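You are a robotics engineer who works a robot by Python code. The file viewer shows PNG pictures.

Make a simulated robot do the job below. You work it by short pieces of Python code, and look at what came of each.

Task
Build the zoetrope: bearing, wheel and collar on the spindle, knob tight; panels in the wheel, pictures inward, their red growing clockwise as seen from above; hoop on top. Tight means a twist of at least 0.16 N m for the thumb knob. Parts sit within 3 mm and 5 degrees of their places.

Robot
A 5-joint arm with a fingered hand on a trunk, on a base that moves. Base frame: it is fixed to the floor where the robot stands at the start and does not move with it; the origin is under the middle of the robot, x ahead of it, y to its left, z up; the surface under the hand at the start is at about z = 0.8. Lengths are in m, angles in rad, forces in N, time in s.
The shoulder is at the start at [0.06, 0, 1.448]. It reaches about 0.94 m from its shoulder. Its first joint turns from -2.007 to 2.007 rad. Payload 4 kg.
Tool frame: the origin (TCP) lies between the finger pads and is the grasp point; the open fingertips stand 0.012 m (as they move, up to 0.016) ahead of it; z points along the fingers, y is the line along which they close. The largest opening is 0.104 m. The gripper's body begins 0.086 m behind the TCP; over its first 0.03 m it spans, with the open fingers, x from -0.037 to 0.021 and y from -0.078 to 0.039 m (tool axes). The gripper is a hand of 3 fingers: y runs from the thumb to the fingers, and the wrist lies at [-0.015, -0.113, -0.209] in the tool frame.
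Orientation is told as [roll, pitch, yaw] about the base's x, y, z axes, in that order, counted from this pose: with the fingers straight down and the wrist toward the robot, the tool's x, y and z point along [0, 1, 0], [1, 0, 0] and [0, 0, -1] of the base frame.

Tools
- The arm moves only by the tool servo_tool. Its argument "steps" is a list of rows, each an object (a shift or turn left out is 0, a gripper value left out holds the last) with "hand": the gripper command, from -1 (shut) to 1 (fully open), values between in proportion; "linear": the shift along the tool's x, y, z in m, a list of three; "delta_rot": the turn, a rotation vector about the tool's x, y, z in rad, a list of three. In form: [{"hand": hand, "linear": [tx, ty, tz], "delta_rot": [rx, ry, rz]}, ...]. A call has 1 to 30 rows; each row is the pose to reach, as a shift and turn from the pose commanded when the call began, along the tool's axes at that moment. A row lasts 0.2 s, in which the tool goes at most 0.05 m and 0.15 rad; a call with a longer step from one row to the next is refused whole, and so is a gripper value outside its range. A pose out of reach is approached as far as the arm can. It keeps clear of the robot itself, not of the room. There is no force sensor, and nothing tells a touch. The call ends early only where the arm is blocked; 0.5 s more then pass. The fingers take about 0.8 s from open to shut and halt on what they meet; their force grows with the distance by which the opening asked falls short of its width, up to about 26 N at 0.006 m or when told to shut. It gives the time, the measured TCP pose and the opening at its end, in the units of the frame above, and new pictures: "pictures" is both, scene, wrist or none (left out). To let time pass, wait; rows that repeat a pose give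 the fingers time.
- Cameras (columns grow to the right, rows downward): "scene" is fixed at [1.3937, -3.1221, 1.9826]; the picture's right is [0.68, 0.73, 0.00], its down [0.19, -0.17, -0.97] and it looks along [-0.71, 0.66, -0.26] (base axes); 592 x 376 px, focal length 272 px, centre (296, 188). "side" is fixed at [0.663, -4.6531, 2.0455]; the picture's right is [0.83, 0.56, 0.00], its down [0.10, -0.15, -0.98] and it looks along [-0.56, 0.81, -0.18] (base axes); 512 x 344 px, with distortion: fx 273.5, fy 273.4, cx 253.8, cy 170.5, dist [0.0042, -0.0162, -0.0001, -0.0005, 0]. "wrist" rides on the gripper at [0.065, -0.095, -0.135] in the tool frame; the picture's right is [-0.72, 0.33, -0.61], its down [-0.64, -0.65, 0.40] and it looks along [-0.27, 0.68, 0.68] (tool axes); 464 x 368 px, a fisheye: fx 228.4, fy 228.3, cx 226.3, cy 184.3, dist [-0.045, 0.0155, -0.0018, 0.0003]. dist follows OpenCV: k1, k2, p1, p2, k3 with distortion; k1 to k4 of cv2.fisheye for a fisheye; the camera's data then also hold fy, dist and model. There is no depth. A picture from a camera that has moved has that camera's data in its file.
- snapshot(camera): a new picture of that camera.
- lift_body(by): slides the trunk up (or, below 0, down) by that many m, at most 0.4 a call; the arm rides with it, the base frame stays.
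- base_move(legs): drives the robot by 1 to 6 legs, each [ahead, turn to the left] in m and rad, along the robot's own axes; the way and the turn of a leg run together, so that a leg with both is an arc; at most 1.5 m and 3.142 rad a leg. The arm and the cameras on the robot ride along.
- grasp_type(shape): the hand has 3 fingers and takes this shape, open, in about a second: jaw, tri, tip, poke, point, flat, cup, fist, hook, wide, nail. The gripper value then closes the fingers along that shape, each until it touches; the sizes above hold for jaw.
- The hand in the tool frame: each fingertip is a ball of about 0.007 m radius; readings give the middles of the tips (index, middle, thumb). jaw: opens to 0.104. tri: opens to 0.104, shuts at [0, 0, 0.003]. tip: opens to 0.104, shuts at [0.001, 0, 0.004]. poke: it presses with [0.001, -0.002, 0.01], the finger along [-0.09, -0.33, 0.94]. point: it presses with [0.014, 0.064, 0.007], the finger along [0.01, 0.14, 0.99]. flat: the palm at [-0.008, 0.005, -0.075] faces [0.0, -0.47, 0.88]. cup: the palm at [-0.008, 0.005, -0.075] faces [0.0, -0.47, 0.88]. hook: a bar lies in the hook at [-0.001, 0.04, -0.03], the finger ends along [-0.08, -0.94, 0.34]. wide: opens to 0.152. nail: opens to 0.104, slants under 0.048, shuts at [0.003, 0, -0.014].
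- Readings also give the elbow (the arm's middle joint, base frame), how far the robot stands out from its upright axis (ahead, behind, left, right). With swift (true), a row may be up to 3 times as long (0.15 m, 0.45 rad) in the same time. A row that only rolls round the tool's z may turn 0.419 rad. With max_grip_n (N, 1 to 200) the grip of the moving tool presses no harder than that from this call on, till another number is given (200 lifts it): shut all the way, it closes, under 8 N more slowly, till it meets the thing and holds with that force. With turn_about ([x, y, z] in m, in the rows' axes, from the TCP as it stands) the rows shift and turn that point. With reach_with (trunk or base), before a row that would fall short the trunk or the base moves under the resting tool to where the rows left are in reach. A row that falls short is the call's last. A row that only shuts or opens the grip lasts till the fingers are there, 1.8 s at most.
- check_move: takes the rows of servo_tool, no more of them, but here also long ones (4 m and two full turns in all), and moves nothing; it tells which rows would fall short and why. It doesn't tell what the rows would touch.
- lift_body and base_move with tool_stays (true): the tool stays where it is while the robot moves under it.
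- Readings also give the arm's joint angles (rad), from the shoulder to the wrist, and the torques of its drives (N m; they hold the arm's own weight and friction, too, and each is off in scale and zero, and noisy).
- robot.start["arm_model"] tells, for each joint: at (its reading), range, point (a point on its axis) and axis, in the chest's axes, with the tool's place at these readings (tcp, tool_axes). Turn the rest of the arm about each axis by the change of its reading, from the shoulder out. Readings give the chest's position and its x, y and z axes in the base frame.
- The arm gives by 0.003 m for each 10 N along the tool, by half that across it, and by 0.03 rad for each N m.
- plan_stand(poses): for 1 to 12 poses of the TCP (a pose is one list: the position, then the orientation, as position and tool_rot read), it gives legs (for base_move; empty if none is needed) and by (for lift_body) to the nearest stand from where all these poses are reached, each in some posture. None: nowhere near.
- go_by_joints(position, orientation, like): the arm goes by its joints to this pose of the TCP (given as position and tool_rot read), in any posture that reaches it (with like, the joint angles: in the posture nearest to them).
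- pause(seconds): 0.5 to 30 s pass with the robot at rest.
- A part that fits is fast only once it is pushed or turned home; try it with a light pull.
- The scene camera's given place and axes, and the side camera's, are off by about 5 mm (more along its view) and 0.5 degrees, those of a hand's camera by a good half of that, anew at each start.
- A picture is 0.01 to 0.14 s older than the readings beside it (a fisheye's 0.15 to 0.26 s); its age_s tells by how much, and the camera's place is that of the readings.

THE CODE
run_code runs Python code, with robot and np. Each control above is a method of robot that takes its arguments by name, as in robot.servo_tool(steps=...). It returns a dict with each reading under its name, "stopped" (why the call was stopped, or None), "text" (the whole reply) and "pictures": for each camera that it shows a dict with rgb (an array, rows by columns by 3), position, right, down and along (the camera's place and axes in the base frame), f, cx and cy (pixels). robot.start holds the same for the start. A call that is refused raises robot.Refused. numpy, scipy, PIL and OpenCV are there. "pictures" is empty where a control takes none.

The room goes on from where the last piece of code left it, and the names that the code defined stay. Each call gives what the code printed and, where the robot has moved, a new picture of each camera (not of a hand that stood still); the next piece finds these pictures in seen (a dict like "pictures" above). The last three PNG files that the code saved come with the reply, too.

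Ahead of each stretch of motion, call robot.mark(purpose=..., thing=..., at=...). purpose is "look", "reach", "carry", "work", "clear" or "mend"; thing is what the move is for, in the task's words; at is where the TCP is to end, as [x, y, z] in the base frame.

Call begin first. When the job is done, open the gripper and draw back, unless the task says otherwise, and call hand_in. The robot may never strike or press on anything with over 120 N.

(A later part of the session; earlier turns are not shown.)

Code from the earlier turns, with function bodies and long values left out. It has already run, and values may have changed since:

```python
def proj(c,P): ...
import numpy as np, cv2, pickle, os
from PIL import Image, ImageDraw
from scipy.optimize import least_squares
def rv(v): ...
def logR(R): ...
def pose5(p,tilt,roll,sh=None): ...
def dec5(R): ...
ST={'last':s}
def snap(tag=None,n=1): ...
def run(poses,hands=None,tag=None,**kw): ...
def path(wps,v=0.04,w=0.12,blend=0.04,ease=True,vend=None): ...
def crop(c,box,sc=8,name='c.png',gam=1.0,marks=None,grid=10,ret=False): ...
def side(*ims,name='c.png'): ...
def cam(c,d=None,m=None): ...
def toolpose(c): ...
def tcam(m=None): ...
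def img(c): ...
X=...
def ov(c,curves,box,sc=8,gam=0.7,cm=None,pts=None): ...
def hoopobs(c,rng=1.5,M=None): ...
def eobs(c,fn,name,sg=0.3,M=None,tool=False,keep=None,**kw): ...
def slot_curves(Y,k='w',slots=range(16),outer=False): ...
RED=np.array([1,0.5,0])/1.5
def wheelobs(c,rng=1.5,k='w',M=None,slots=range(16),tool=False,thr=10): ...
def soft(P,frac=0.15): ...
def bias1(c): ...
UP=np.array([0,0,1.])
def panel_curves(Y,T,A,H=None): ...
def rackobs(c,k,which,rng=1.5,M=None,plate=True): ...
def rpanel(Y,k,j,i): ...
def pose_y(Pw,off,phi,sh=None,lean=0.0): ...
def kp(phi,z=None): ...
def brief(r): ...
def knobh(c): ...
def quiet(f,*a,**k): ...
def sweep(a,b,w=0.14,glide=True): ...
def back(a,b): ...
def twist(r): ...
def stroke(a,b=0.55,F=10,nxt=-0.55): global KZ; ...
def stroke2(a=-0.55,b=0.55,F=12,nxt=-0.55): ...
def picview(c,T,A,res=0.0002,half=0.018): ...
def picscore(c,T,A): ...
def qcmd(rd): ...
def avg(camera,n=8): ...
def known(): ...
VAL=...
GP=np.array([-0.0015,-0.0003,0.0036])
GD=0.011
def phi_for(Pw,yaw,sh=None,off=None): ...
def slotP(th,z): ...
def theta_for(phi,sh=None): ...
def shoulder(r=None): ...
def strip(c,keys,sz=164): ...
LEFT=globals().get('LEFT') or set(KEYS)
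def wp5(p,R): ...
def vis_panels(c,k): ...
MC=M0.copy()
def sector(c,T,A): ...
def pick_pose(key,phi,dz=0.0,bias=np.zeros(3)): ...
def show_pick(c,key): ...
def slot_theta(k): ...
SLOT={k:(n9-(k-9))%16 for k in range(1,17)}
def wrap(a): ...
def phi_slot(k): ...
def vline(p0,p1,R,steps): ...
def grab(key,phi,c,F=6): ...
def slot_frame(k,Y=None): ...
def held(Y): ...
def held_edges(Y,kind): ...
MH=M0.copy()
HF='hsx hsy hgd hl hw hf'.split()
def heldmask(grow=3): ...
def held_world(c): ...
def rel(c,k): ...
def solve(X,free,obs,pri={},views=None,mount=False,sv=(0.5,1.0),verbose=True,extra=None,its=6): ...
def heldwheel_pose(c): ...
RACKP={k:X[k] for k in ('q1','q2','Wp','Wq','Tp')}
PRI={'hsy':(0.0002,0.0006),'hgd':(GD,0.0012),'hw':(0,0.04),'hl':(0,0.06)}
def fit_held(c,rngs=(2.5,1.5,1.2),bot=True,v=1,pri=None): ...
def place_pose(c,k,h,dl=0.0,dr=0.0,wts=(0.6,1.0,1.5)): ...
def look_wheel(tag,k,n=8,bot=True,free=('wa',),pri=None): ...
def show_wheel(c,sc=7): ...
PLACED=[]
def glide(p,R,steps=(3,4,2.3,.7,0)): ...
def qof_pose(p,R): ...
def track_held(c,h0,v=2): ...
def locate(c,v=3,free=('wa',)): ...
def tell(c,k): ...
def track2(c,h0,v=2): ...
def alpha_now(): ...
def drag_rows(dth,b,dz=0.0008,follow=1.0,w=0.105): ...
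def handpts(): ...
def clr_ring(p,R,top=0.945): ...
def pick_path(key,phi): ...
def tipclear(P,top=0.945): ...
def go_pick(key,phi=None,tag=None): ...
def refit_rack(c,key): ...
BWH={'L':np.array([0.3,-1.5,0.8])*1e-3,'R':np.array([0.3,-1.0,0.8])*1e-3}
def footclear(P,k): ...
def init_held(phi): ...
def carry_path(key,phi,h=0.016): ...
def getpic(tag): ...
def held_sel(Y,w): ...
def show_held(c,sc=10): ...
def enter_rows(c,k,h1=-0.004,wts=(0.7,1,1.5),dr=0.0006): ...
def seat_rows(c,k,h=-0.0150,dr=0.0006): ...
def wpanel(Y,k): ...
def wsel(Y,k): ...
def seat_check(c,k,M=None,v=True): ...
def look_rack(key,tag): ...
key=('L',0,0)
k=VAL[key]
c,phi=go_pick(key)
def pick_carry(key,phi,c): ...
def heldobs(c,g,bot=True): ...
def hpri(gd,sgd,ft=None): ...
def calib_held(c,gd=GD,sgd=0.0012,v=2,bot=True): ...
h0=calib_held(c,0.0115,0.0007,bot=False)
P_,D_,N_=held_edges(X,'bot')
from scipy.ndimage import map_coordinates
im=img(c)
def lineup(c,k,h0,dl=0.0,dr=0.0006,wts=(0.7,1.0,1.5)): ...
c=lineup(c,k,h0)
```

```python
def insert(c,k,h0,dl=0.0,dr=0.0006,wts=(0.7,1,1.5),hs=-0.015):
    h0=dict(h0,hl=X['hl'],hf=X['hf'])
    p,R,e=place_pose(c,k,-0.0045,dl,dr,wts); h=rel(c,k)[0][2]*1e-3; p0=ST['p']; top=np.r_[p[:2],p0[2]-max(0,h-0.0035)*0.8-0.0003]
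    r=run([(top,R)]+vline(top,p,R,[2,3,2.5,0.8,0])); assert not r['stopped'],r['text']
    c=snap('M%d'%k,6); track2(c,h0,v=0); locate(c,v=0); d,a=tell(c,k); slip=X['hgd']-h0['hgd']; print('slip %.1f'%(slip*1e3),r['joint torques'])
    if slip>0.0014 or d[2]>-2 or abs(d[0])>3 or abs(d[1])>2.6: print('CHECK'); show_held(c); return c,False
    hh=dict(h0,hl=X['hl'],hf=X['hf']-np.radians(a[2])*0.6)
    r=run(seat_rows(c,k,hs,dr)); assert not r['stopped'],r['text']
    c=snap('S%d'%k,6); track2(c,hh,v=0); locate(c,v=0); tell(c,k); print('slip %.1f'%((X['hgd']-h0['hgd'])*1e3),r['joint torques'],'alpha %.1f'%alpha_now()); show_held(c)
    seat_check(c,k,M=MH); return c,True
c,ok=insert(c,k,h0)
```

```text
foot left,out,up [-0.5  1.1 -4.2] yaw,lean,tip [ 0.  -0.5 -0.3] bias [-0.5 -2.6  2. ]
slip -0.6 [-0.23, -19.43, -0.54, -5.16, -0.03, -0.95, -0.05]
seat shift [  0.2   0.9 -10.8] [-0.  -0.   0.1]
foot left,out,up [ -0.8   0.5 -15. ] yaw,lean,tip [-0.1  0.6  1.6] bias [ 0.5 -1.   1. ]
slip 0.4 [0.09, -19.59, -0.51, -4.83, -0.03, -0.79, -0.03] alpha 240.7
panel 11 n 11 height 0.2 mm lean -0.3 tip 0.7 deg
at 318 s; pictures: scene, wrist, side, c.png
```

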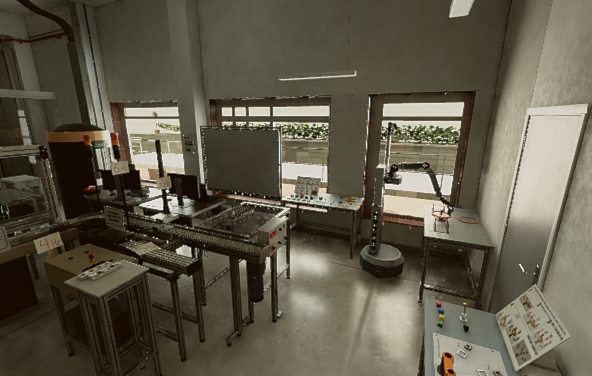

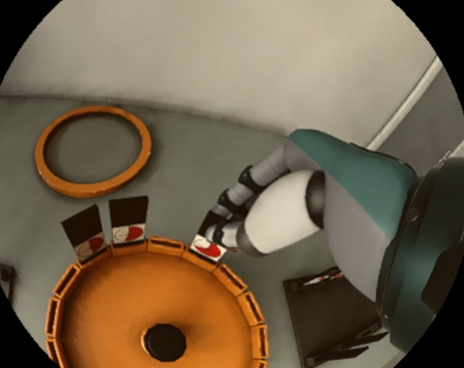

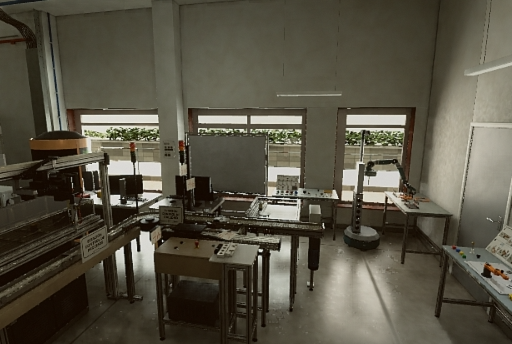

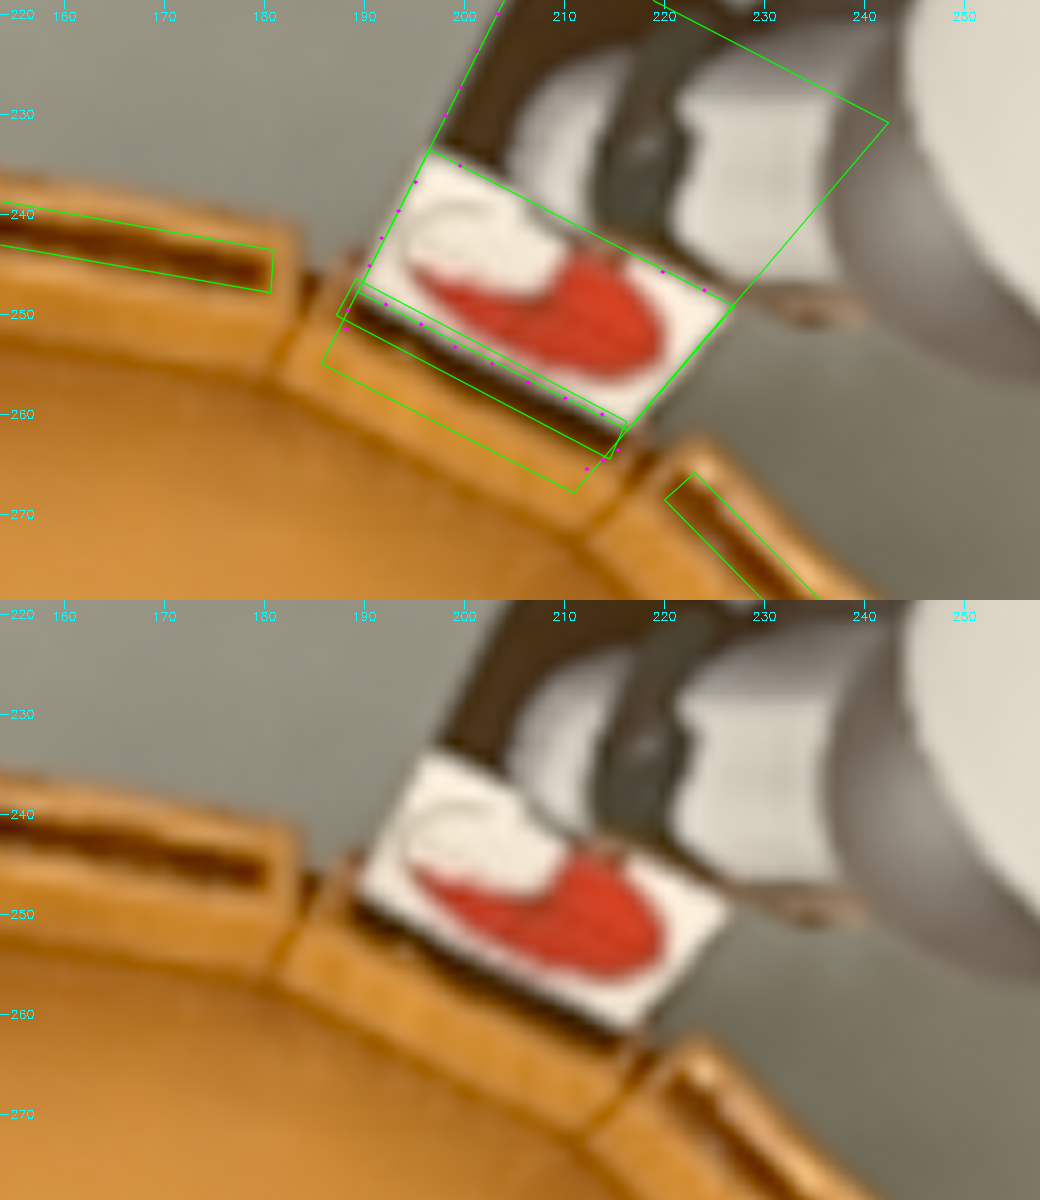

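```python
def drag_to(c,al,follow=1.0,lag=2.8):
    dth=np.radians((al-alpha_now()+180)%360-180); dth+=np.sign(dth)*np.radians(lag)
    P=drag_rows(dth,bias1(c)*0.6+np.array([0.0003,-0.0013,0])*0.4,follow=follow); P=[(ST['p'].copy(),ST['R'].copy())]+P+[P[-1]]
    print('rows',len(P),np.round(dec5(P[-1][1]),2),'clear',round(min(clr_ring(*q) for q in P)*1e3))
    robot.mark(purpose='work',thing='wheel',at=[float(v) for v in P[-1][0]])
    r=run(P,[-1]*len(P),max_grip_n=1.5); assert not r['stopped'],r['text']
    X['wa']+=dth-np.sign(dth)*np.radians(lag); c=snap('D%d'%k,6); wheel_fit(c); return c
def panelmask(c,ks,grow=2):
    M=np.zeros(MC.shape,np.uint8); cm=cam(c)
    for q in ks:
        S_,As=slot_frame(q); pts=np.array([S_+As@[a*0.016,b*0.003,z] for a in (-1,1) for b in (-1,1) for z in (0.004,0.072)])
        cv2.fillConvexPoly(M,cv2.convexHull(np.round(proj(cm,pts)).astype(np.int32)),1)
    return cv2.dilate(M,np.ones((2*grow+1,)*2,np.uint8)).astype(MC.dtype)
def wheel_fit(c,span=0.06):
    """wheel angle when it may be a few degrees off"""
    c['sv']=(1.0,1.5); sl=[s_ for s_ in range(16) if s_ not in [SLOT[q] for q in PLACED]]; w0=X['wa']; best=None
    for dw in np.arange(-span,span+1e-6,0.02):
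        X['wa']=w0+dw; c.pop('d',None)
        for g in (2.5,1.5,1.2):
            M=np.maximum(np.maximum(MC,MH),panelmask(c,PLACED)); ob=wheelobs(c,g,M=M,slots=sl); solve(X,['wa'],ob+hoopobs(c,g,M=M),views=[c],verbose=0)
        n=sum(len(o[3]) for o in ob if o[5]=='se'); sc=(n,-abs(X['wa']-w0))
        if best is None or sc>best[0]: best=(sc,X['wa'],c['d'].copy())
    X['wa']=best[1]; c['d']=best[2]; print('alpha %.1f'%alpha_now(),best[0],np.round(c['d'],1)); show_ring(c)
def show_ring(c,sc=4):
    cur=slot_curves(X); uv=np.vstack([proj(cam(c),q) for q in cur]); lo=np.maximum(uv.min(0)-45,0); hi=np.minimum(uv.max(0)+[60,10],[463,367])
    side(ov(c,cur,(*lo,*hi),sc))
PLACED.append(11)
c=drag_to(c,278.8)
```

```text
rows 13 [ 0.43  0.03 -0.25] clear 25
alpha 278.4 (11, np.float64(-0.0073266264087146205)) [ 0.6 -0.9 -0.9  0.9  0.1 -3.4]
at 320 s; pictures: scene, wrist, side, c.png
```

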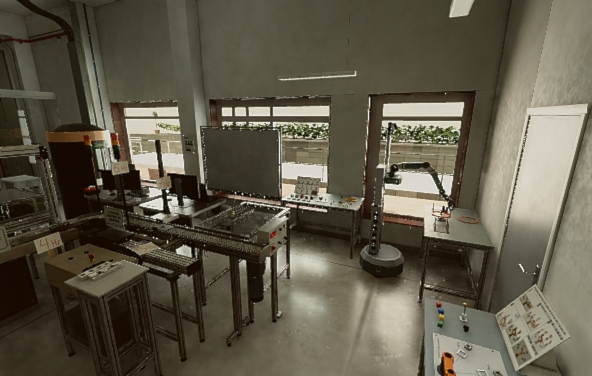

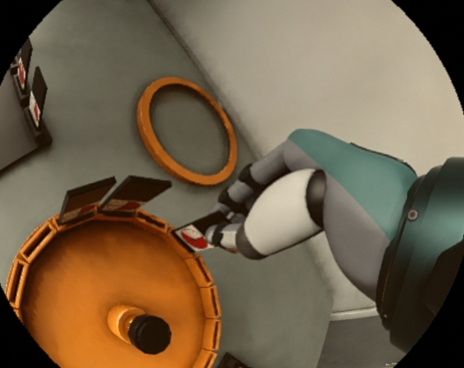

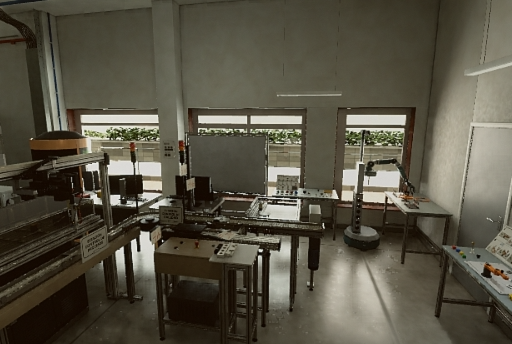

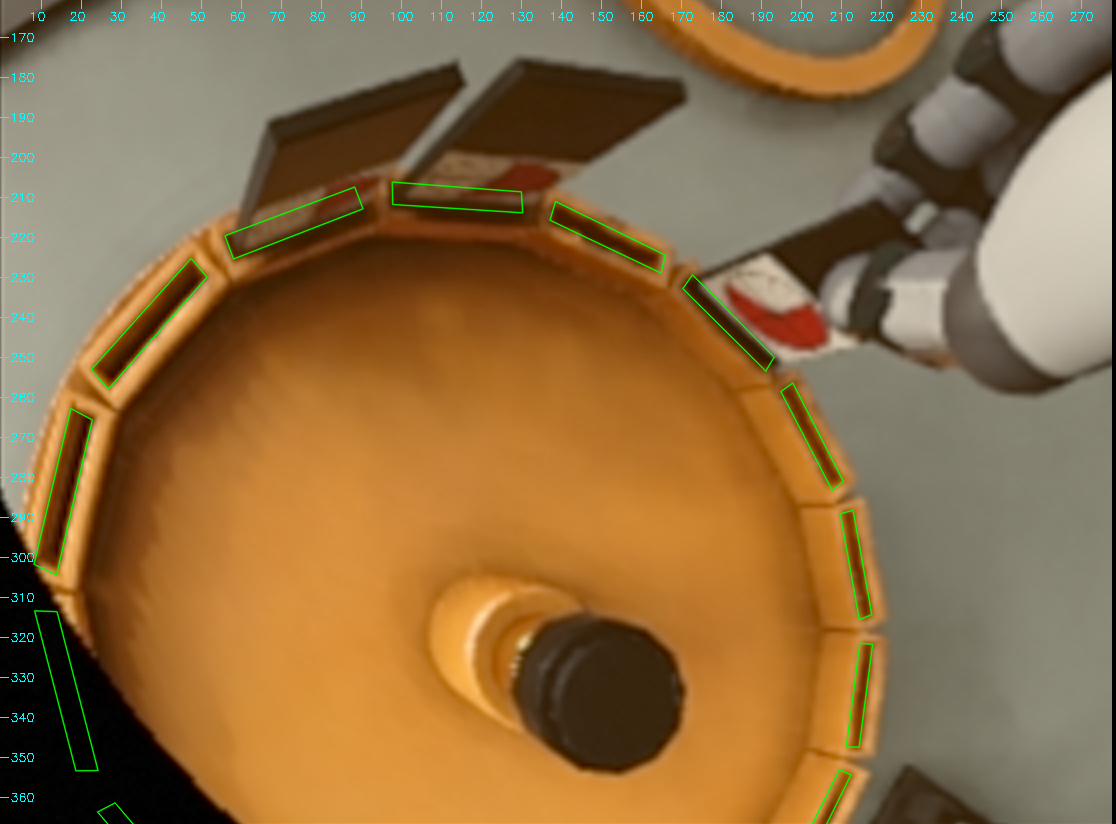

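```python
def nominal_pose(k,phi,h,b,lean=0.045):
    S_,As=slot_frame(k); return pose_y(S_+UP*(h+X['Hp']-GD)+As[:,1]*0.0007-b,GP,phi,lean=lean)[:2]
for ln in (0.045,-0.045):
    p,R=nominal_pose(10,phi_slot(10),0.09,np.zeros(3),ln); sv={k_:X[k_] for k_ in HF}; init_held(phi_slot(10)); X['hl']=0.045; X['hw']=0; T,A=held(X); X.update(sv)
    M_=slot_frame(10)[1].T@R@A; print(ln,np.round(np.degrees([M_[0,1],M_[1,2],M_[0,2]]),1),np.round(dec5(R),3))
key=('R',1,1); k=VAL[key]; c,phi=go_pick(key); print(phi)
```

```text
0.045 [-2.1 -0.3  0.2] [ 0.492  0.123 -0.534]
-0.045 [0.5 4.9 0.3] [ 0.495  0.041 -0.592]
cost 11.1 
Rpic:0.23n23; Rsil:0.33n39; Rpl:0.57n15
K10 [ 0.7 -1.7  0.9  0.7  0.5 -0.6]
cost 2.0 R11l=1.7(2.7) R11s=0.2(0.3)
Rpic:0.25n6; Rsil:0.15n7
view [ 0.7 -1.7  0.9  0.7  0.5 -0.6] bias [ 0.4 -2.5  1. ] sector (8.8, '5999999984000000') expected 10
-0.36182016505378023
at 325 s; pictures: scene, wrist, side, c.png
```

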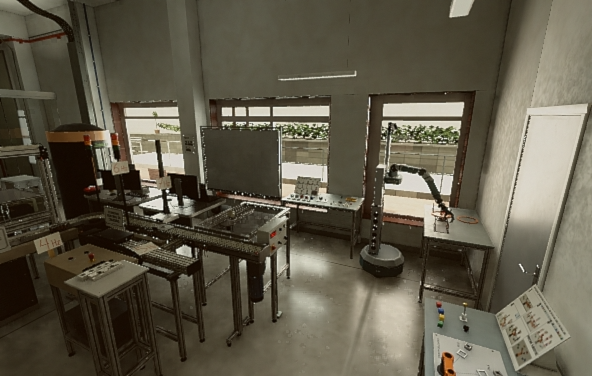

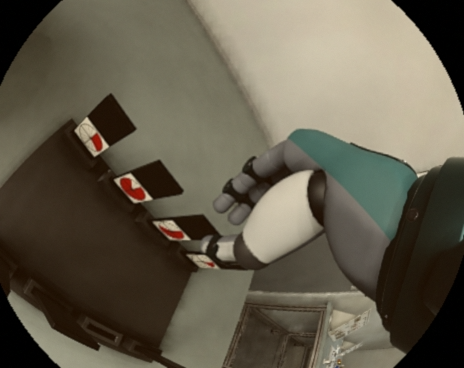

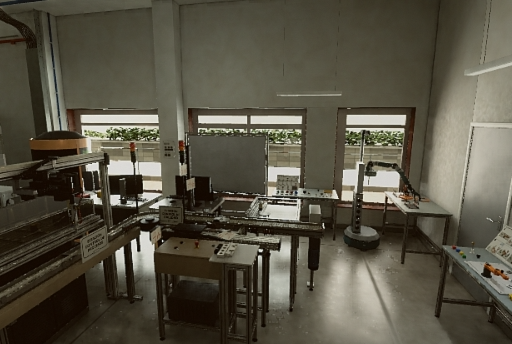

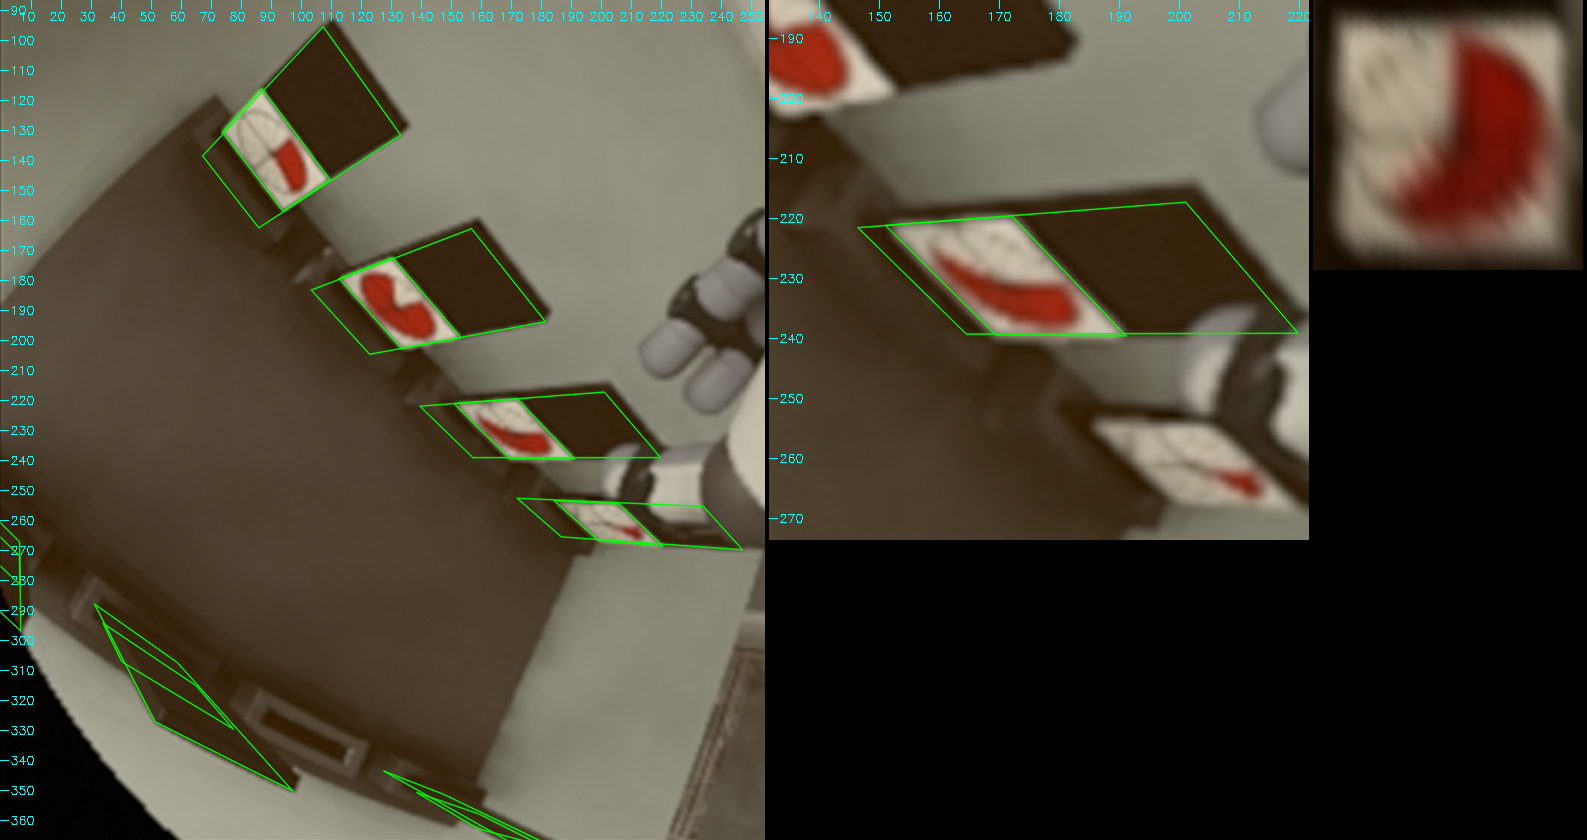

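```python
def carry_path(key,phi,h=0.092):
    k=VAL[key]; p0=ST['p'].copy(); R0_=ST['R'].copy(); _,t0,r0=dec5(R0_)
    p1,R1=nominal_pose(k,phi,h,BWH[key[0]]); _,t1,r1=dec5(R1)
    P0=vline(p0,p0+UP*0.022,R0_,[3,7,12]); sv=dict(ST); ST['p']=P0[-1][0]
    try:
        zc=1.043; C=np.array([X['sx'],X['sy']]); us=np.linspace(0,1,60); d=np.linalg.norm((p0[:2]+us[:,None]*(p1-p0)[:2])-C,axis=1)
        u=us[np.nonzero(d<0.15)[0][0]]; a=np.r_[p0[:2],1.0]; b=np.r_[(p0+(p1-p0)*u)[:2],zc]
        wps=[(a,t0,r0)]+([(b,t0+(t1-t0)*u,r0+(r1-r0)*u)] if 0.1<u<0.85 else [])+[(p1,t1,r1)]
        P=soft(path(wps,v=0.04,blend=0.025))
    finally: ST.update(sv)
    return P0+P+[P[-1]]
def init_held(phi): X.update(hsx=0.0,hsy=-0.0005,hgd=GD,hl=0.04,hw=0.02+0.04*np.tan(phi),hf=phi)
def locate(c,v=3,free=('wa',)):
    M=np.maximum(heldmask(),panelmask(c,PLACED)); c['sv']=(1.0,1.5); sl=[s_ for s_ in range(16) if s_ not in [SLOT[q] for q in PLACED]]
    for g in (2.5,1.5,1.2): solve(X,list(free),wheelobs(c,g,M=M,slots=sl)+hoopobs(c,g,M=M),views=[c],verbose=v if g<1.5 else 0)
c,h0=pick_carry(key,phi,c)
```

```text
grip [[0.0058, 0.0063, 0.0041], [-0.0114, 0.0061, 0.0046], [0.0003, -0.009, 0.003]]
pinch in panel axes [ -0.3  -0.2 -11. ] view [ 0.5 -2.5 -0.3  0.4  0.3 -0.3]
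18 (np.float64(18.6), 14)
held [[0.0058, 0.0063, 0.0041], [-0.0107, 0.0046, 0.0044], [0.0003, -0.009, 0.003]]
cost 6.5 hsx=-0.5(0.5) hsy=-0.7(0.6) hgd=10.9(0.6) hl=63.2(13.2) hw=71.3(16.4) hf=-324.9(13.8) q1=34.4(0.5) q2=65.2(0.7) Wq=28.9(0.5)
pic:0.17n18; side:0.27n9
cost 6.6 hsx=-0.5(0.4) hsy=-0.8(0.6) hgd=10.8(0.6) hl=59.1(6.9) hw=72.8(9.3) hf=-320.5(7.2) q1=34.4(0.5) q2=65.4(0.3) Wq=29.0(0.5)
pic:0.17n18; side:0.27n9; bot:0.06n9
cost 8.8 wa=2510.2(2.4)
H10 [-0.  -2.5  0.7 -0.4 -0.9 -1.1]
foot left,out,up [-5.7 -1.6 92. ] yaw,lean,tip [-6.8 -0.9  2.7] bias [ 0.2 -3.9  0.8]
alpha 278.826613580434
(9.2, '5999999995000000')
at 331 s; pictures: scene, wrist, side, c.png
```

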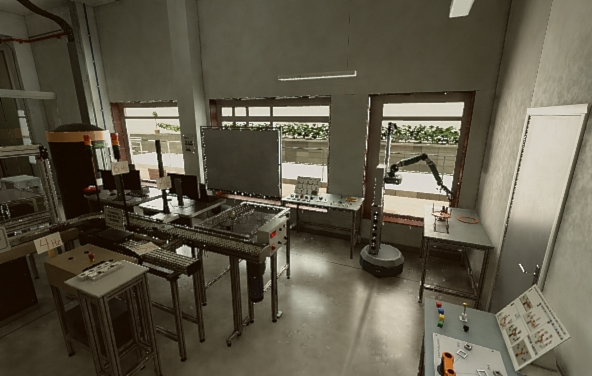

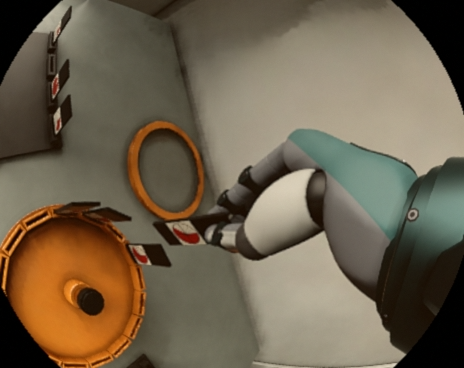

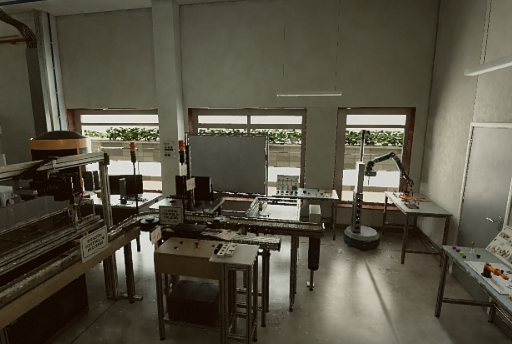

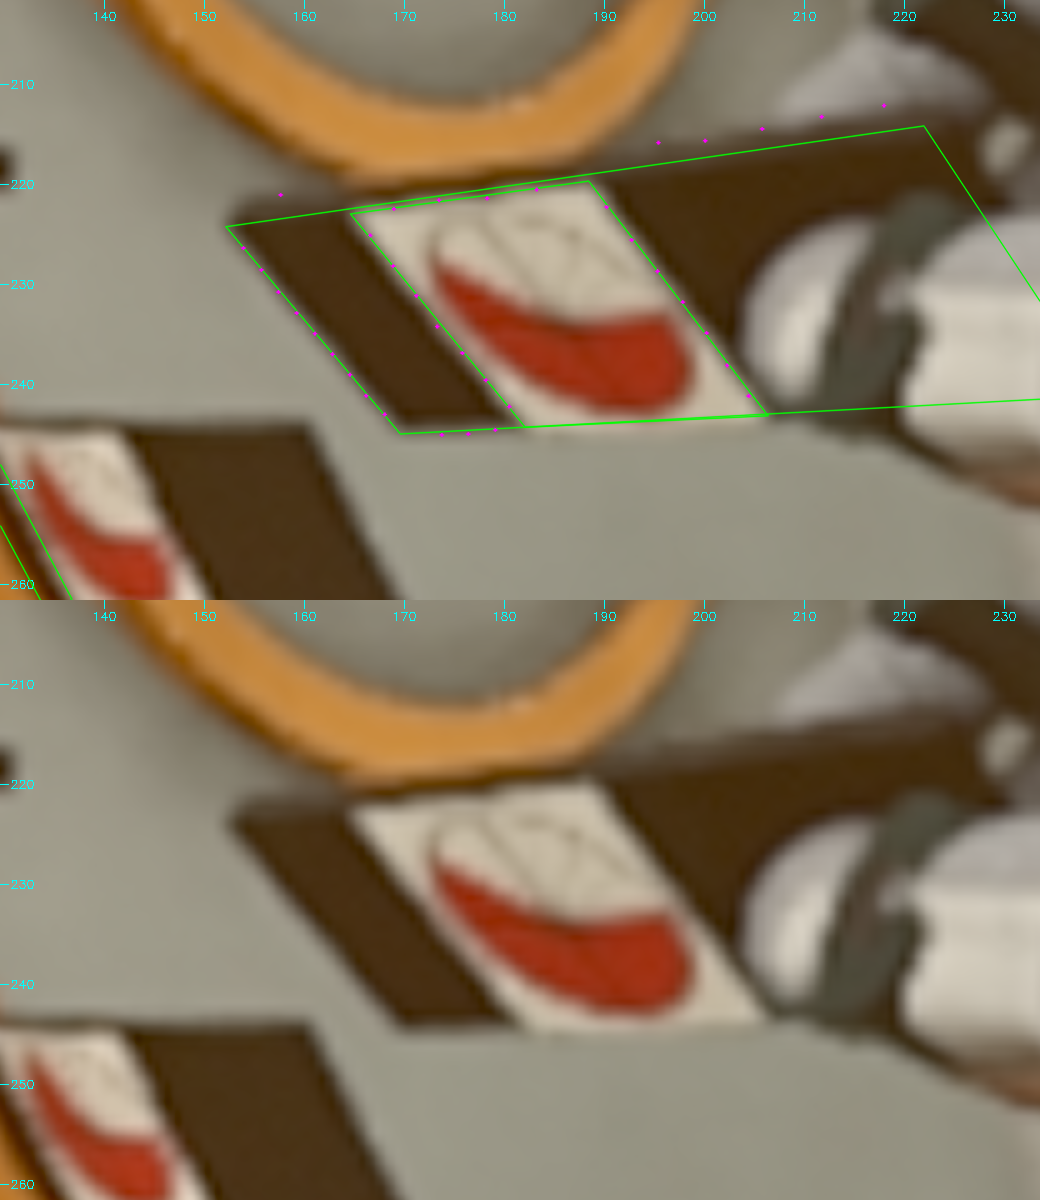

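```python
keep={k_:X[k_] for k_ in HF+['q1','q2','Wq']}
for tag,key_,ph in (('G10',('R',1,1),phi),('G11',('L',0,0),0.329)):
    g=getpic(tag); pa,Ra=toolpose(g); T_,A_=rpanel(X,*key_); Tt=Ra.T@(T_-pa); At=Ra.T@A_
    def f(x):
        T,A=held(X|dict(zip(HF,x))); return np.r_[(T-Tt)*1e3,logR(A.T@At)*50]
    x=least_squares(f,[0,0,GD,0,0,ph]).x; print(tag,'from rack',np.round(x*1e3,1))
    X.update(dict(zip(HF,x))); calib_held(g,x[2],0.0007,bot=False)
    if tag=='G10':
        X.update(dict(zip(HF,x))); T,A=held(X); uv=proj(tcam(),T-A[:,2]*0.055); box=(uv[0]-52,uv[1]-30,uv[0]+52,uv[1]+30)
        a=ov(g,panel_curves(X,T_,A_),box,10,gam=.6); b=ov(c,panel_curves(X,Tt,At),box,10,gam=.6,cm=tcam()); Image.fromarray(np.vstack([a,b])).save('c.png')
X.update(keep)
```

```text
G10 from rack [   0.3    0.2   11.    -5.8  -38.2 -360.2]
cost 8.7 hsx=-0.7(0.6) hsy=-1.2(0.6) hgd=10.5(0.6) hl=-24.2(11.9) hw=-15.5(20.8) hf=-357.8(19.7) q1=34.8(0.5) q2=65.2(0.7) Wq=29.1(0.8)
pic:0.37n18; side:0.26n5
G11 from rack [  0.5  -0.3  11.5  16.  -37.8 330. ]
cost 3.1 hsx=-1.1(0.3) hsy=-0.4(0.6) hgd=11.5(0.7) hl=7.2(15.1) hw=-39.4(15.9) hf=306.9(15.2) q1=34.1(0.6) q2=65.4(0.7) Wq=30.7(0.7)
pic:0.16n12; side:0.19n2
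at 331 s; pictures: c.png
```

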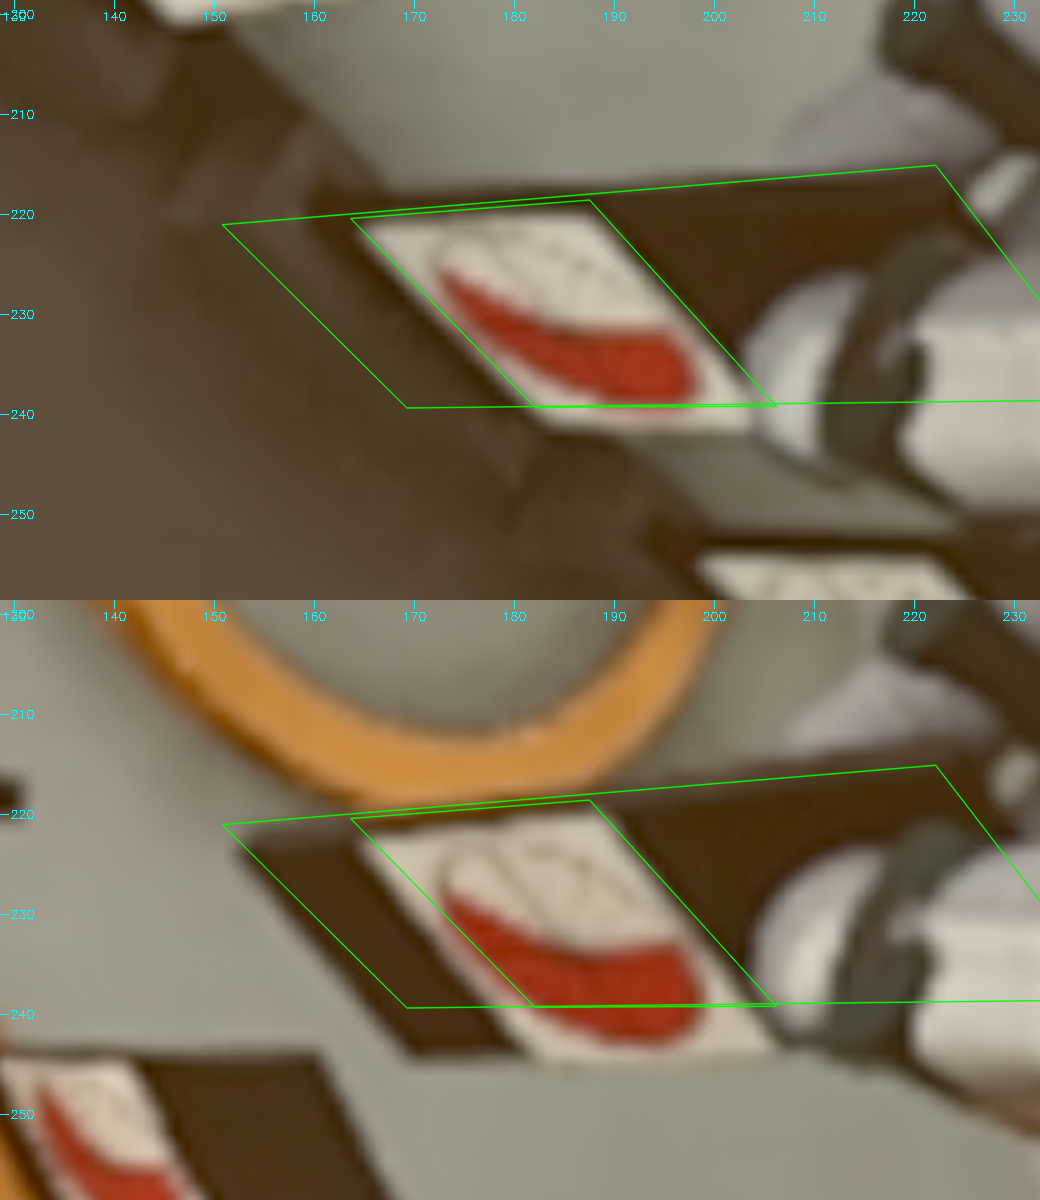

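```python
def place_pose(c,k,h,dl=0.0,dr=0.0,wts=(0.7,1.0,1.5),ang=(0,0,0)):
    pa,Ra=toolpose(c); pc,Rc=c['read']['cmd']; dR=Ra@Rc.T; b=pa-pc if c.get('b') is None else c['b']; T,A=held(X); Bt=T-A[:,2]*X['Hp']; S_,As=slot_frame(k); tgt=S_+As@[dl,dr,h]
    def mk(x):
        p=pc.copy()
        for _ in range(4): R=pose5(p,x[0],x[1])[0]; p=tgt-b-dR@R@Bt
        return p,pose5(p,x[0],x[1])[0]
    def f(x): M_=As.T@dR@mk(x)[1]@A; return (np.degrees([M_[0,1],M_[1,2],M_[0,2]])-ang)/np.array(wts)
    s_=least_squares(f,dec5(Rc)[1:],diff_step=1e-4); return (*mk(s_.x),s_.fun*np.array(wts)+ang)
BLOW=np.array([0.0,-1.6,1.1])*1e-3
def lineup(c,k,h0,dl=0.0,dr=0.0006,wts=(0.7,1.0,1.5),ang=(0,0,0),h=0.0055):
    c['b']=bias1(c)*0.3+BLOW*0.7
    p,R,e=place_pose(c,k,h,dl,dr,wts,ang); p1,R1,_=place_pose(c,k,0.076,dl,dr,wts,ang); del c['b']
    print('shift',np.round((p-ST['p'])*1e3,1),np.round(e,1)); assert np.linalg.norm((p-ST['p'])[:2])<0.016
    p0,R0_=ST['p'].copy(),ST['R'].copy()
    P=[(p0+(p1-p0)*[.6,.6,.3],R0_@rv(logR(R0_.T@R1)*0.6)),(p1,R1)]+[(p1+(p-p1)*u,R1@rv(logR(R1.T@R)*u)) for u in np.cumsum([18,22,18,9,3,0.5,0])/70.5]
    r=run(P); assert not r['stopped'],r['text']
    c=snap('J%d'%k,6); track_held(c,h0); locate(c); tell(c,k); show_held(c); return c
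OPT=dict(dl=-0.0013,dr=0.0003,wts=(1.0,0.3,1.25),ang=(0,1.7,0))
print(place_pose(c,k,0.005,**OPT)[2])
c=lineup(c,k,h0,**OPT,h=0.0065)
```

```text
[-2.5844  1.8257  4.6735]
shift [ -2.8   7.  -86. ] [-2.6  1.8  4.7]
cost 12.7 hsx=-0.2(0.2) hsy=-0.9(0.2) hgd=10.6(0.2) hl=54.6(5.3) hw=70.4(6.7) hf=-298.0(6.3)
pic:0.44n17; side:0.42n11
cost 6.4 wa=2508.4(2.0)
J10 [-0.3 -0.6 -0.4  0.3  0.   0.2]
foot left,out,up [-1.2  0.8  5.8] yaw,lean,tip [-2.3  1.6  5.7] bias [-0.5 -1.4  0.4]
at 333 s; pictures: scene, wrist, side, c.png
```

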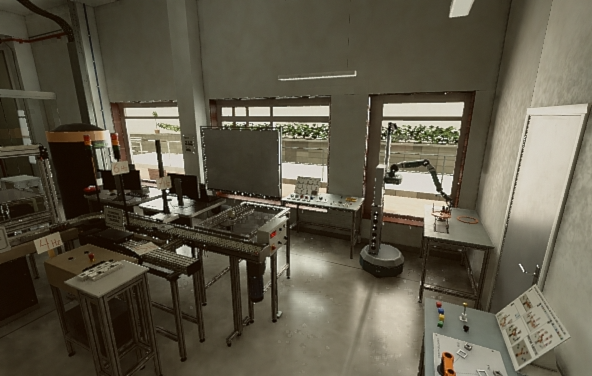

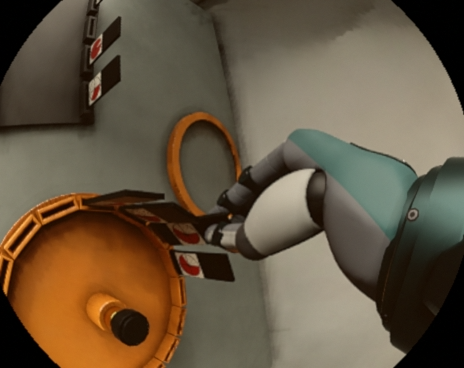

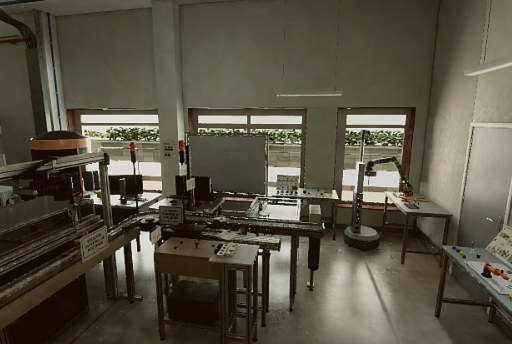

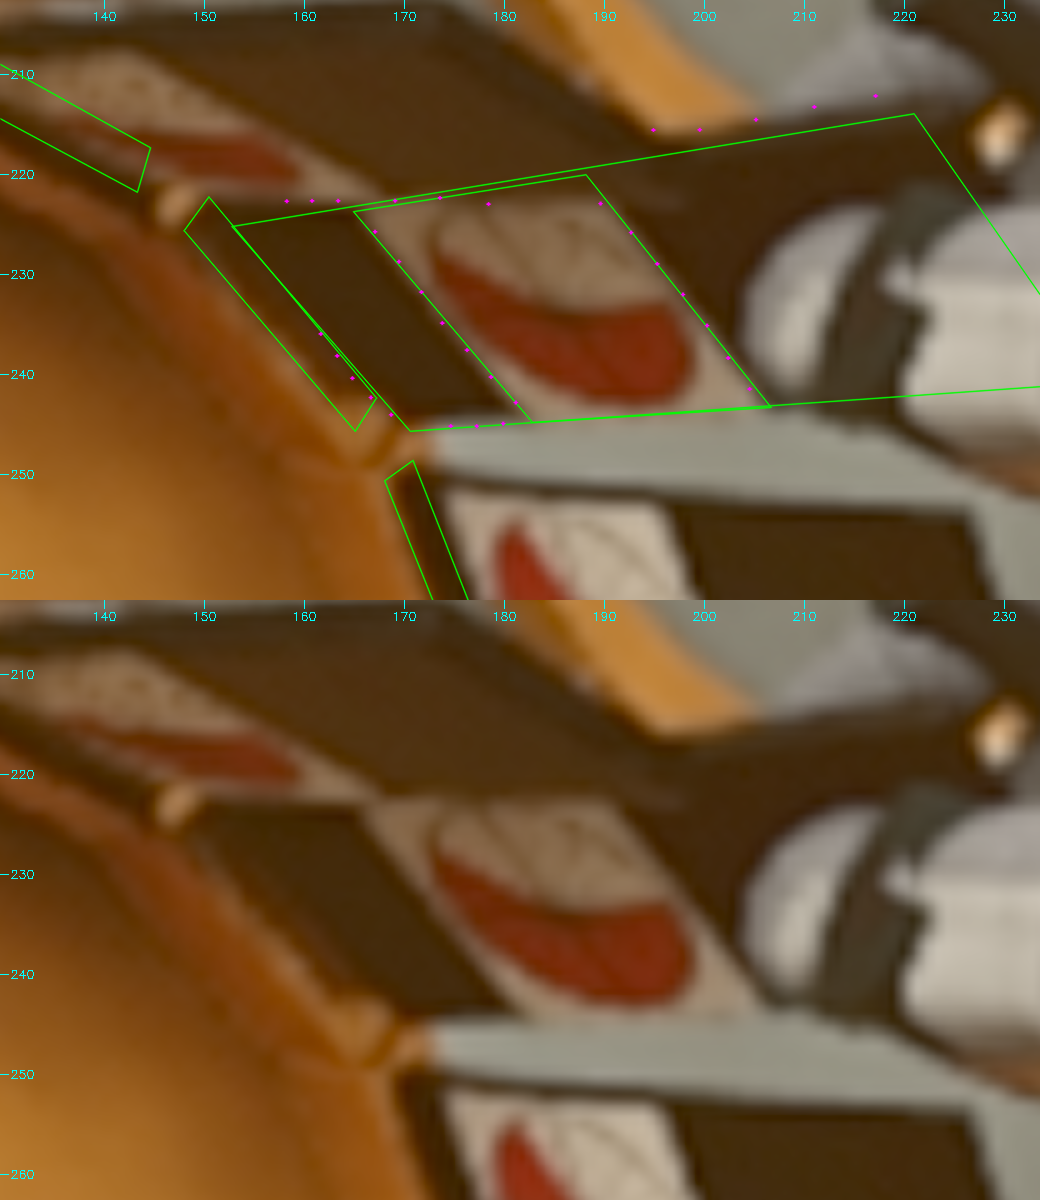

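```python
def heldobs(c,g,bot=True):
    M=np.maximum(MH,panelmask(c,[q for q in PLACED if q!=k],1))
    o=eobs(c,lambda Y:held_sel(Y,'pic'),'pic',M=M,tool=True,wts=RED,sign=1,rng=g,thr=12,sg=0.25)
    o+=eobs(c,lambda Y:held_edges(Y,'side'),'side',M=M,tool=True,wts=RED,sign=1,rng=g,thr=10,sg=0.3)
    if bot is not False: o+=eobs(c,lambda Y:held_edges(Y,'bot'),'bot',M=M,tool=True,wts=np.array([1.,0,0]),sign=1,rng=g,thr=6,sg=0.25)
    return o
def track_held(c,h0,v=2):
    pri={'hsx':(h0['hsx'],0.0004),'hsy':(h0['hsy'],0.00025),'hgd':(h0['hgd'],0.0003),'hw':(h0['hw'],0.01),'hl':(h0['hl'],0.015),'hf':(h0['hf'],0.015)}
    X.update(h0); fit_held(c,(2,1.2),bot=False,v=v,pri=pri)
track_held(c,h0); tell(c,k); show_held(c)
h10=getpic('H10'); box=(140,205,215,255); a=crop(h10,box,10,gam=.6,ret=True); b=crop(c,box,10,gam=.5,ret=True); side(a,b,name='d.png')
```

```text
cost 3.4 hsx=-0.4(0.2) hsy=-0.8(0.2) hgd=10.7(0.2) hl=60.8(4.8) hw=78.7(7.7) hf=-313.8(6.1)
pic:0.21n13; side:0.13n6
foot left,out,up [-0.3  0.7  5.8] yaw,lean,tip [-2.9  1.8  4.9] bias [-0.5 -1.4  0.4]
at 333 s; pictures: c.png, d.png
```

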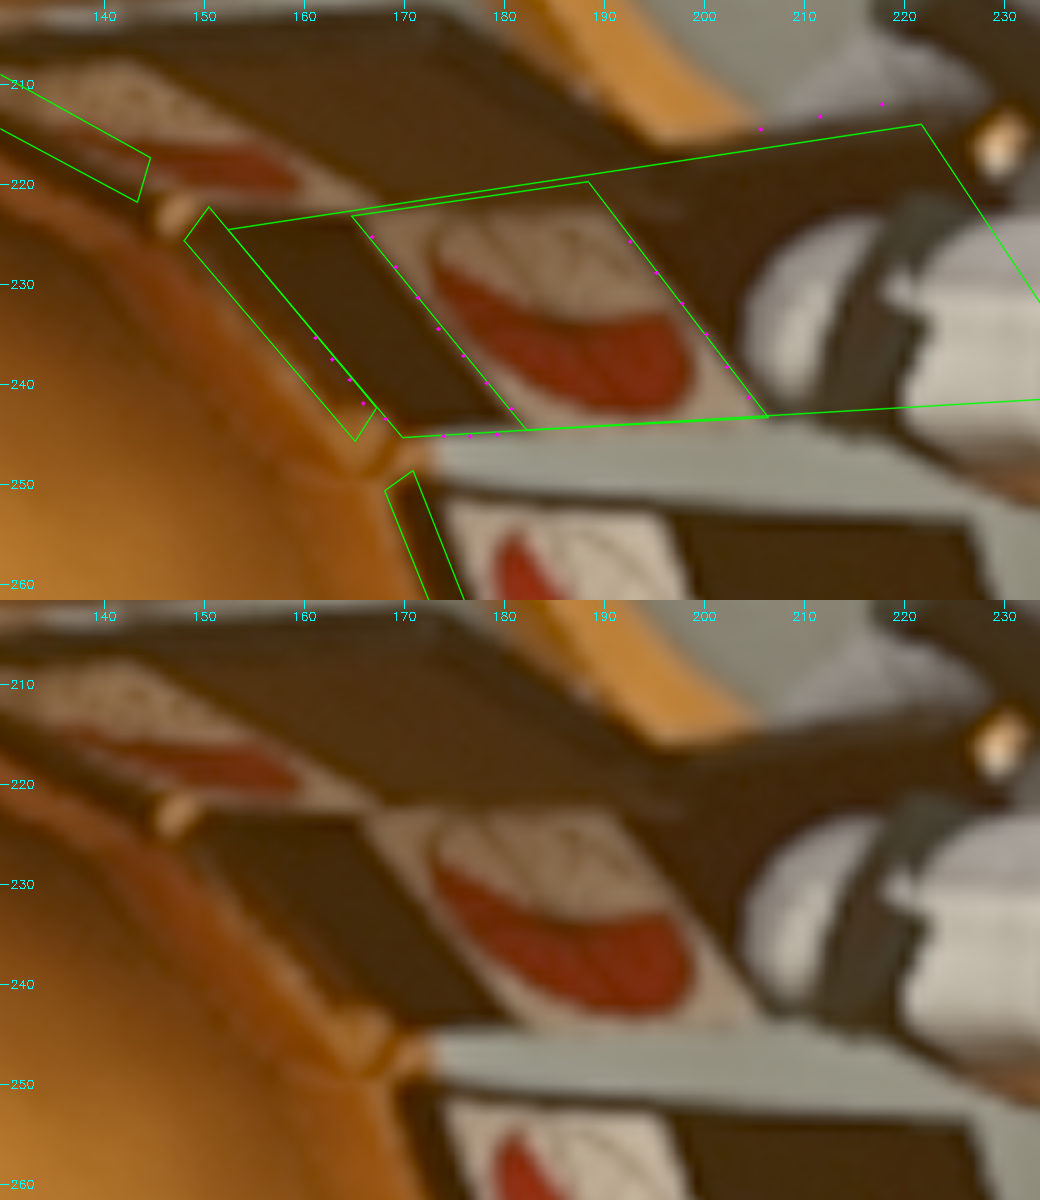

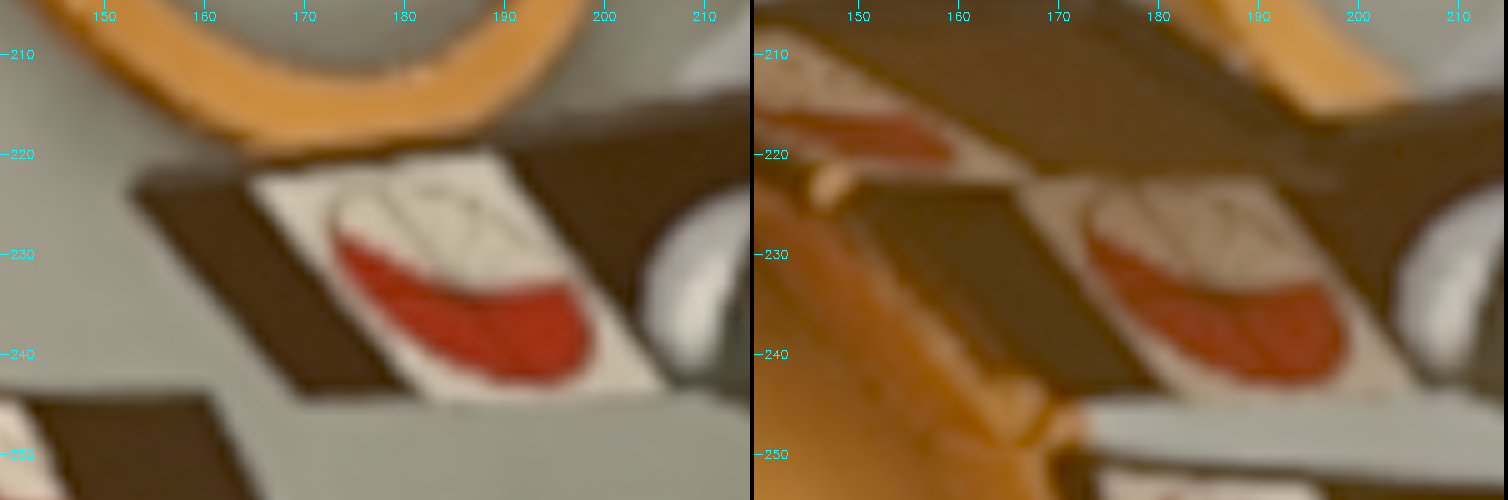

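```python
def seat_rows(c,k,h=-0.0150,dr=0.0006,dl=0.0):
    hf=X['hf']
    for _ in range(4): p,R,e=place_pose(c,k,h,dl,dr,(1,1,3),ang=(np.clip(rel(c,k)[1][0],-1.2,1.2),0,0)); X['hf']-=np.radians(e[2])
    c['hf_seat']=X['hf']; X['hf']=hf
    p0,R0_=ST['p'].copy(),ST['R'].copy(); us=np.cumsum([2.5,4,3.5,1.6,0.4,0]); us/=us[-1]
    print('seat shift',np.round((p-p0)*1e3,1),np.round(e,1))
    return [(p0+(p-p0)*[min(1,u*1.15),min(1,u*1.15),u],R0_@rv(logR(R0_.T@R)*min(1,u*1.15))) for u in us]
def track2(c,h0,v=2,sf=0.04):
    pri={'hsx':(h0['hsx'],0.0006),'hsy':(h0['hsy'],0.0004),'hgd':(h0['hgd'],0.003),'hw':(h0['hw'],0.02),'hl':(h0['hl'],0.04),'hf':(h0['hf'],sf)}
    X.update(h0); fit_held(c,(2.5,1.5,1.2),bot=False,v=v,pri=pri)
def insert(c,k,h0,dl=0.0,dr=0.0006,wts=(0.7,1,1.5),ang=(0,0,0),hs=-0.015):
    h0=dict(h0,hl=X['hl'],hf=X['hf'])
    p,R,e=place_pose(c,k,-0.005,dl,dr,wts,ang); h=rel(c,k)[0][2]*1e-3; p0=ST['p']; top=np.r_[p[:2],p0[2]-max(0,h-0.0035)*0.8-0.0003]
    r=run([(top,R)]+vline(top,p,R,[2,3,2.5,0.8,0])); assert not r['stopped'],r['text']
    c=snap('M%d'%k,6); track2(c,h0,v=0); locate(c,v=0); d,a=tell(c,k); slip=X['hgd']-h0['hgd']; print('slip %.1f'%(slip*1e3),r['joint torques'])
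    if slip>0.0014 or d[2]>-2 or abs(d[0])>3 or abs(d[1])>2.6: print('CHECK'); show_held(c); return c,False
    return seat(c,k,h0,hs,dr,dl*0.5)
def seat(c,k,h0,hs=-0.015,dr=0.0006,dl=0.0):
    P=seat_rows(c,k,hs,dr,dl); hh=dict(h0,hl=X['hl'],hf=0.3*X['hf']+0.7*c['hf_seat'])
    r=run(P); assert not r['stopped'],r['text']
    c=snap('S%d'%k,6); track2(c,hh,v=0); locate(c,v=0); tell(c,k); print('slip %.1f'%((X['hgd']-h0['hgd'])*1e3),r['joint torques'],'alpha %.1f'%alpha_now()); show_held(c)
    seat_check(c,k,M=np.maximum(MH,panelmask(c,PLACED,1))); return c,True
c,ok=insert(c,k,h0,**dict(OPT,dl=-0.0011,dr=0.0004))
```

```text
foot left,out,up [-3.   1.6 -4.2] yaw,lean,tip [-1.7  1.3  5.9] bias [ 0.1 -1.2  1.3]
slip -0.3 [0.01, -20.32, -0.49, -5.75, 0.02, -0.82, 0.01]
seat shift [  2.3  -5.4 -10.4] [-1.2  0.   0. ]
foot left,out,up [ -2.8   1.6 -14.6] yaw,lean,tip [-0.6 -1.2  4.1] bias [-0.1 -1.5  1. ]
slip 0.1 [0.03, -19.49, -0.64, -4.91, 0.01, -0.7, 0.0] alpha 277.2
panel 10 n 9 height 0.8 mm lean 1.2 tip 1.3 deg
at 335 s; pictures: scene, wrist, side, c.png
```

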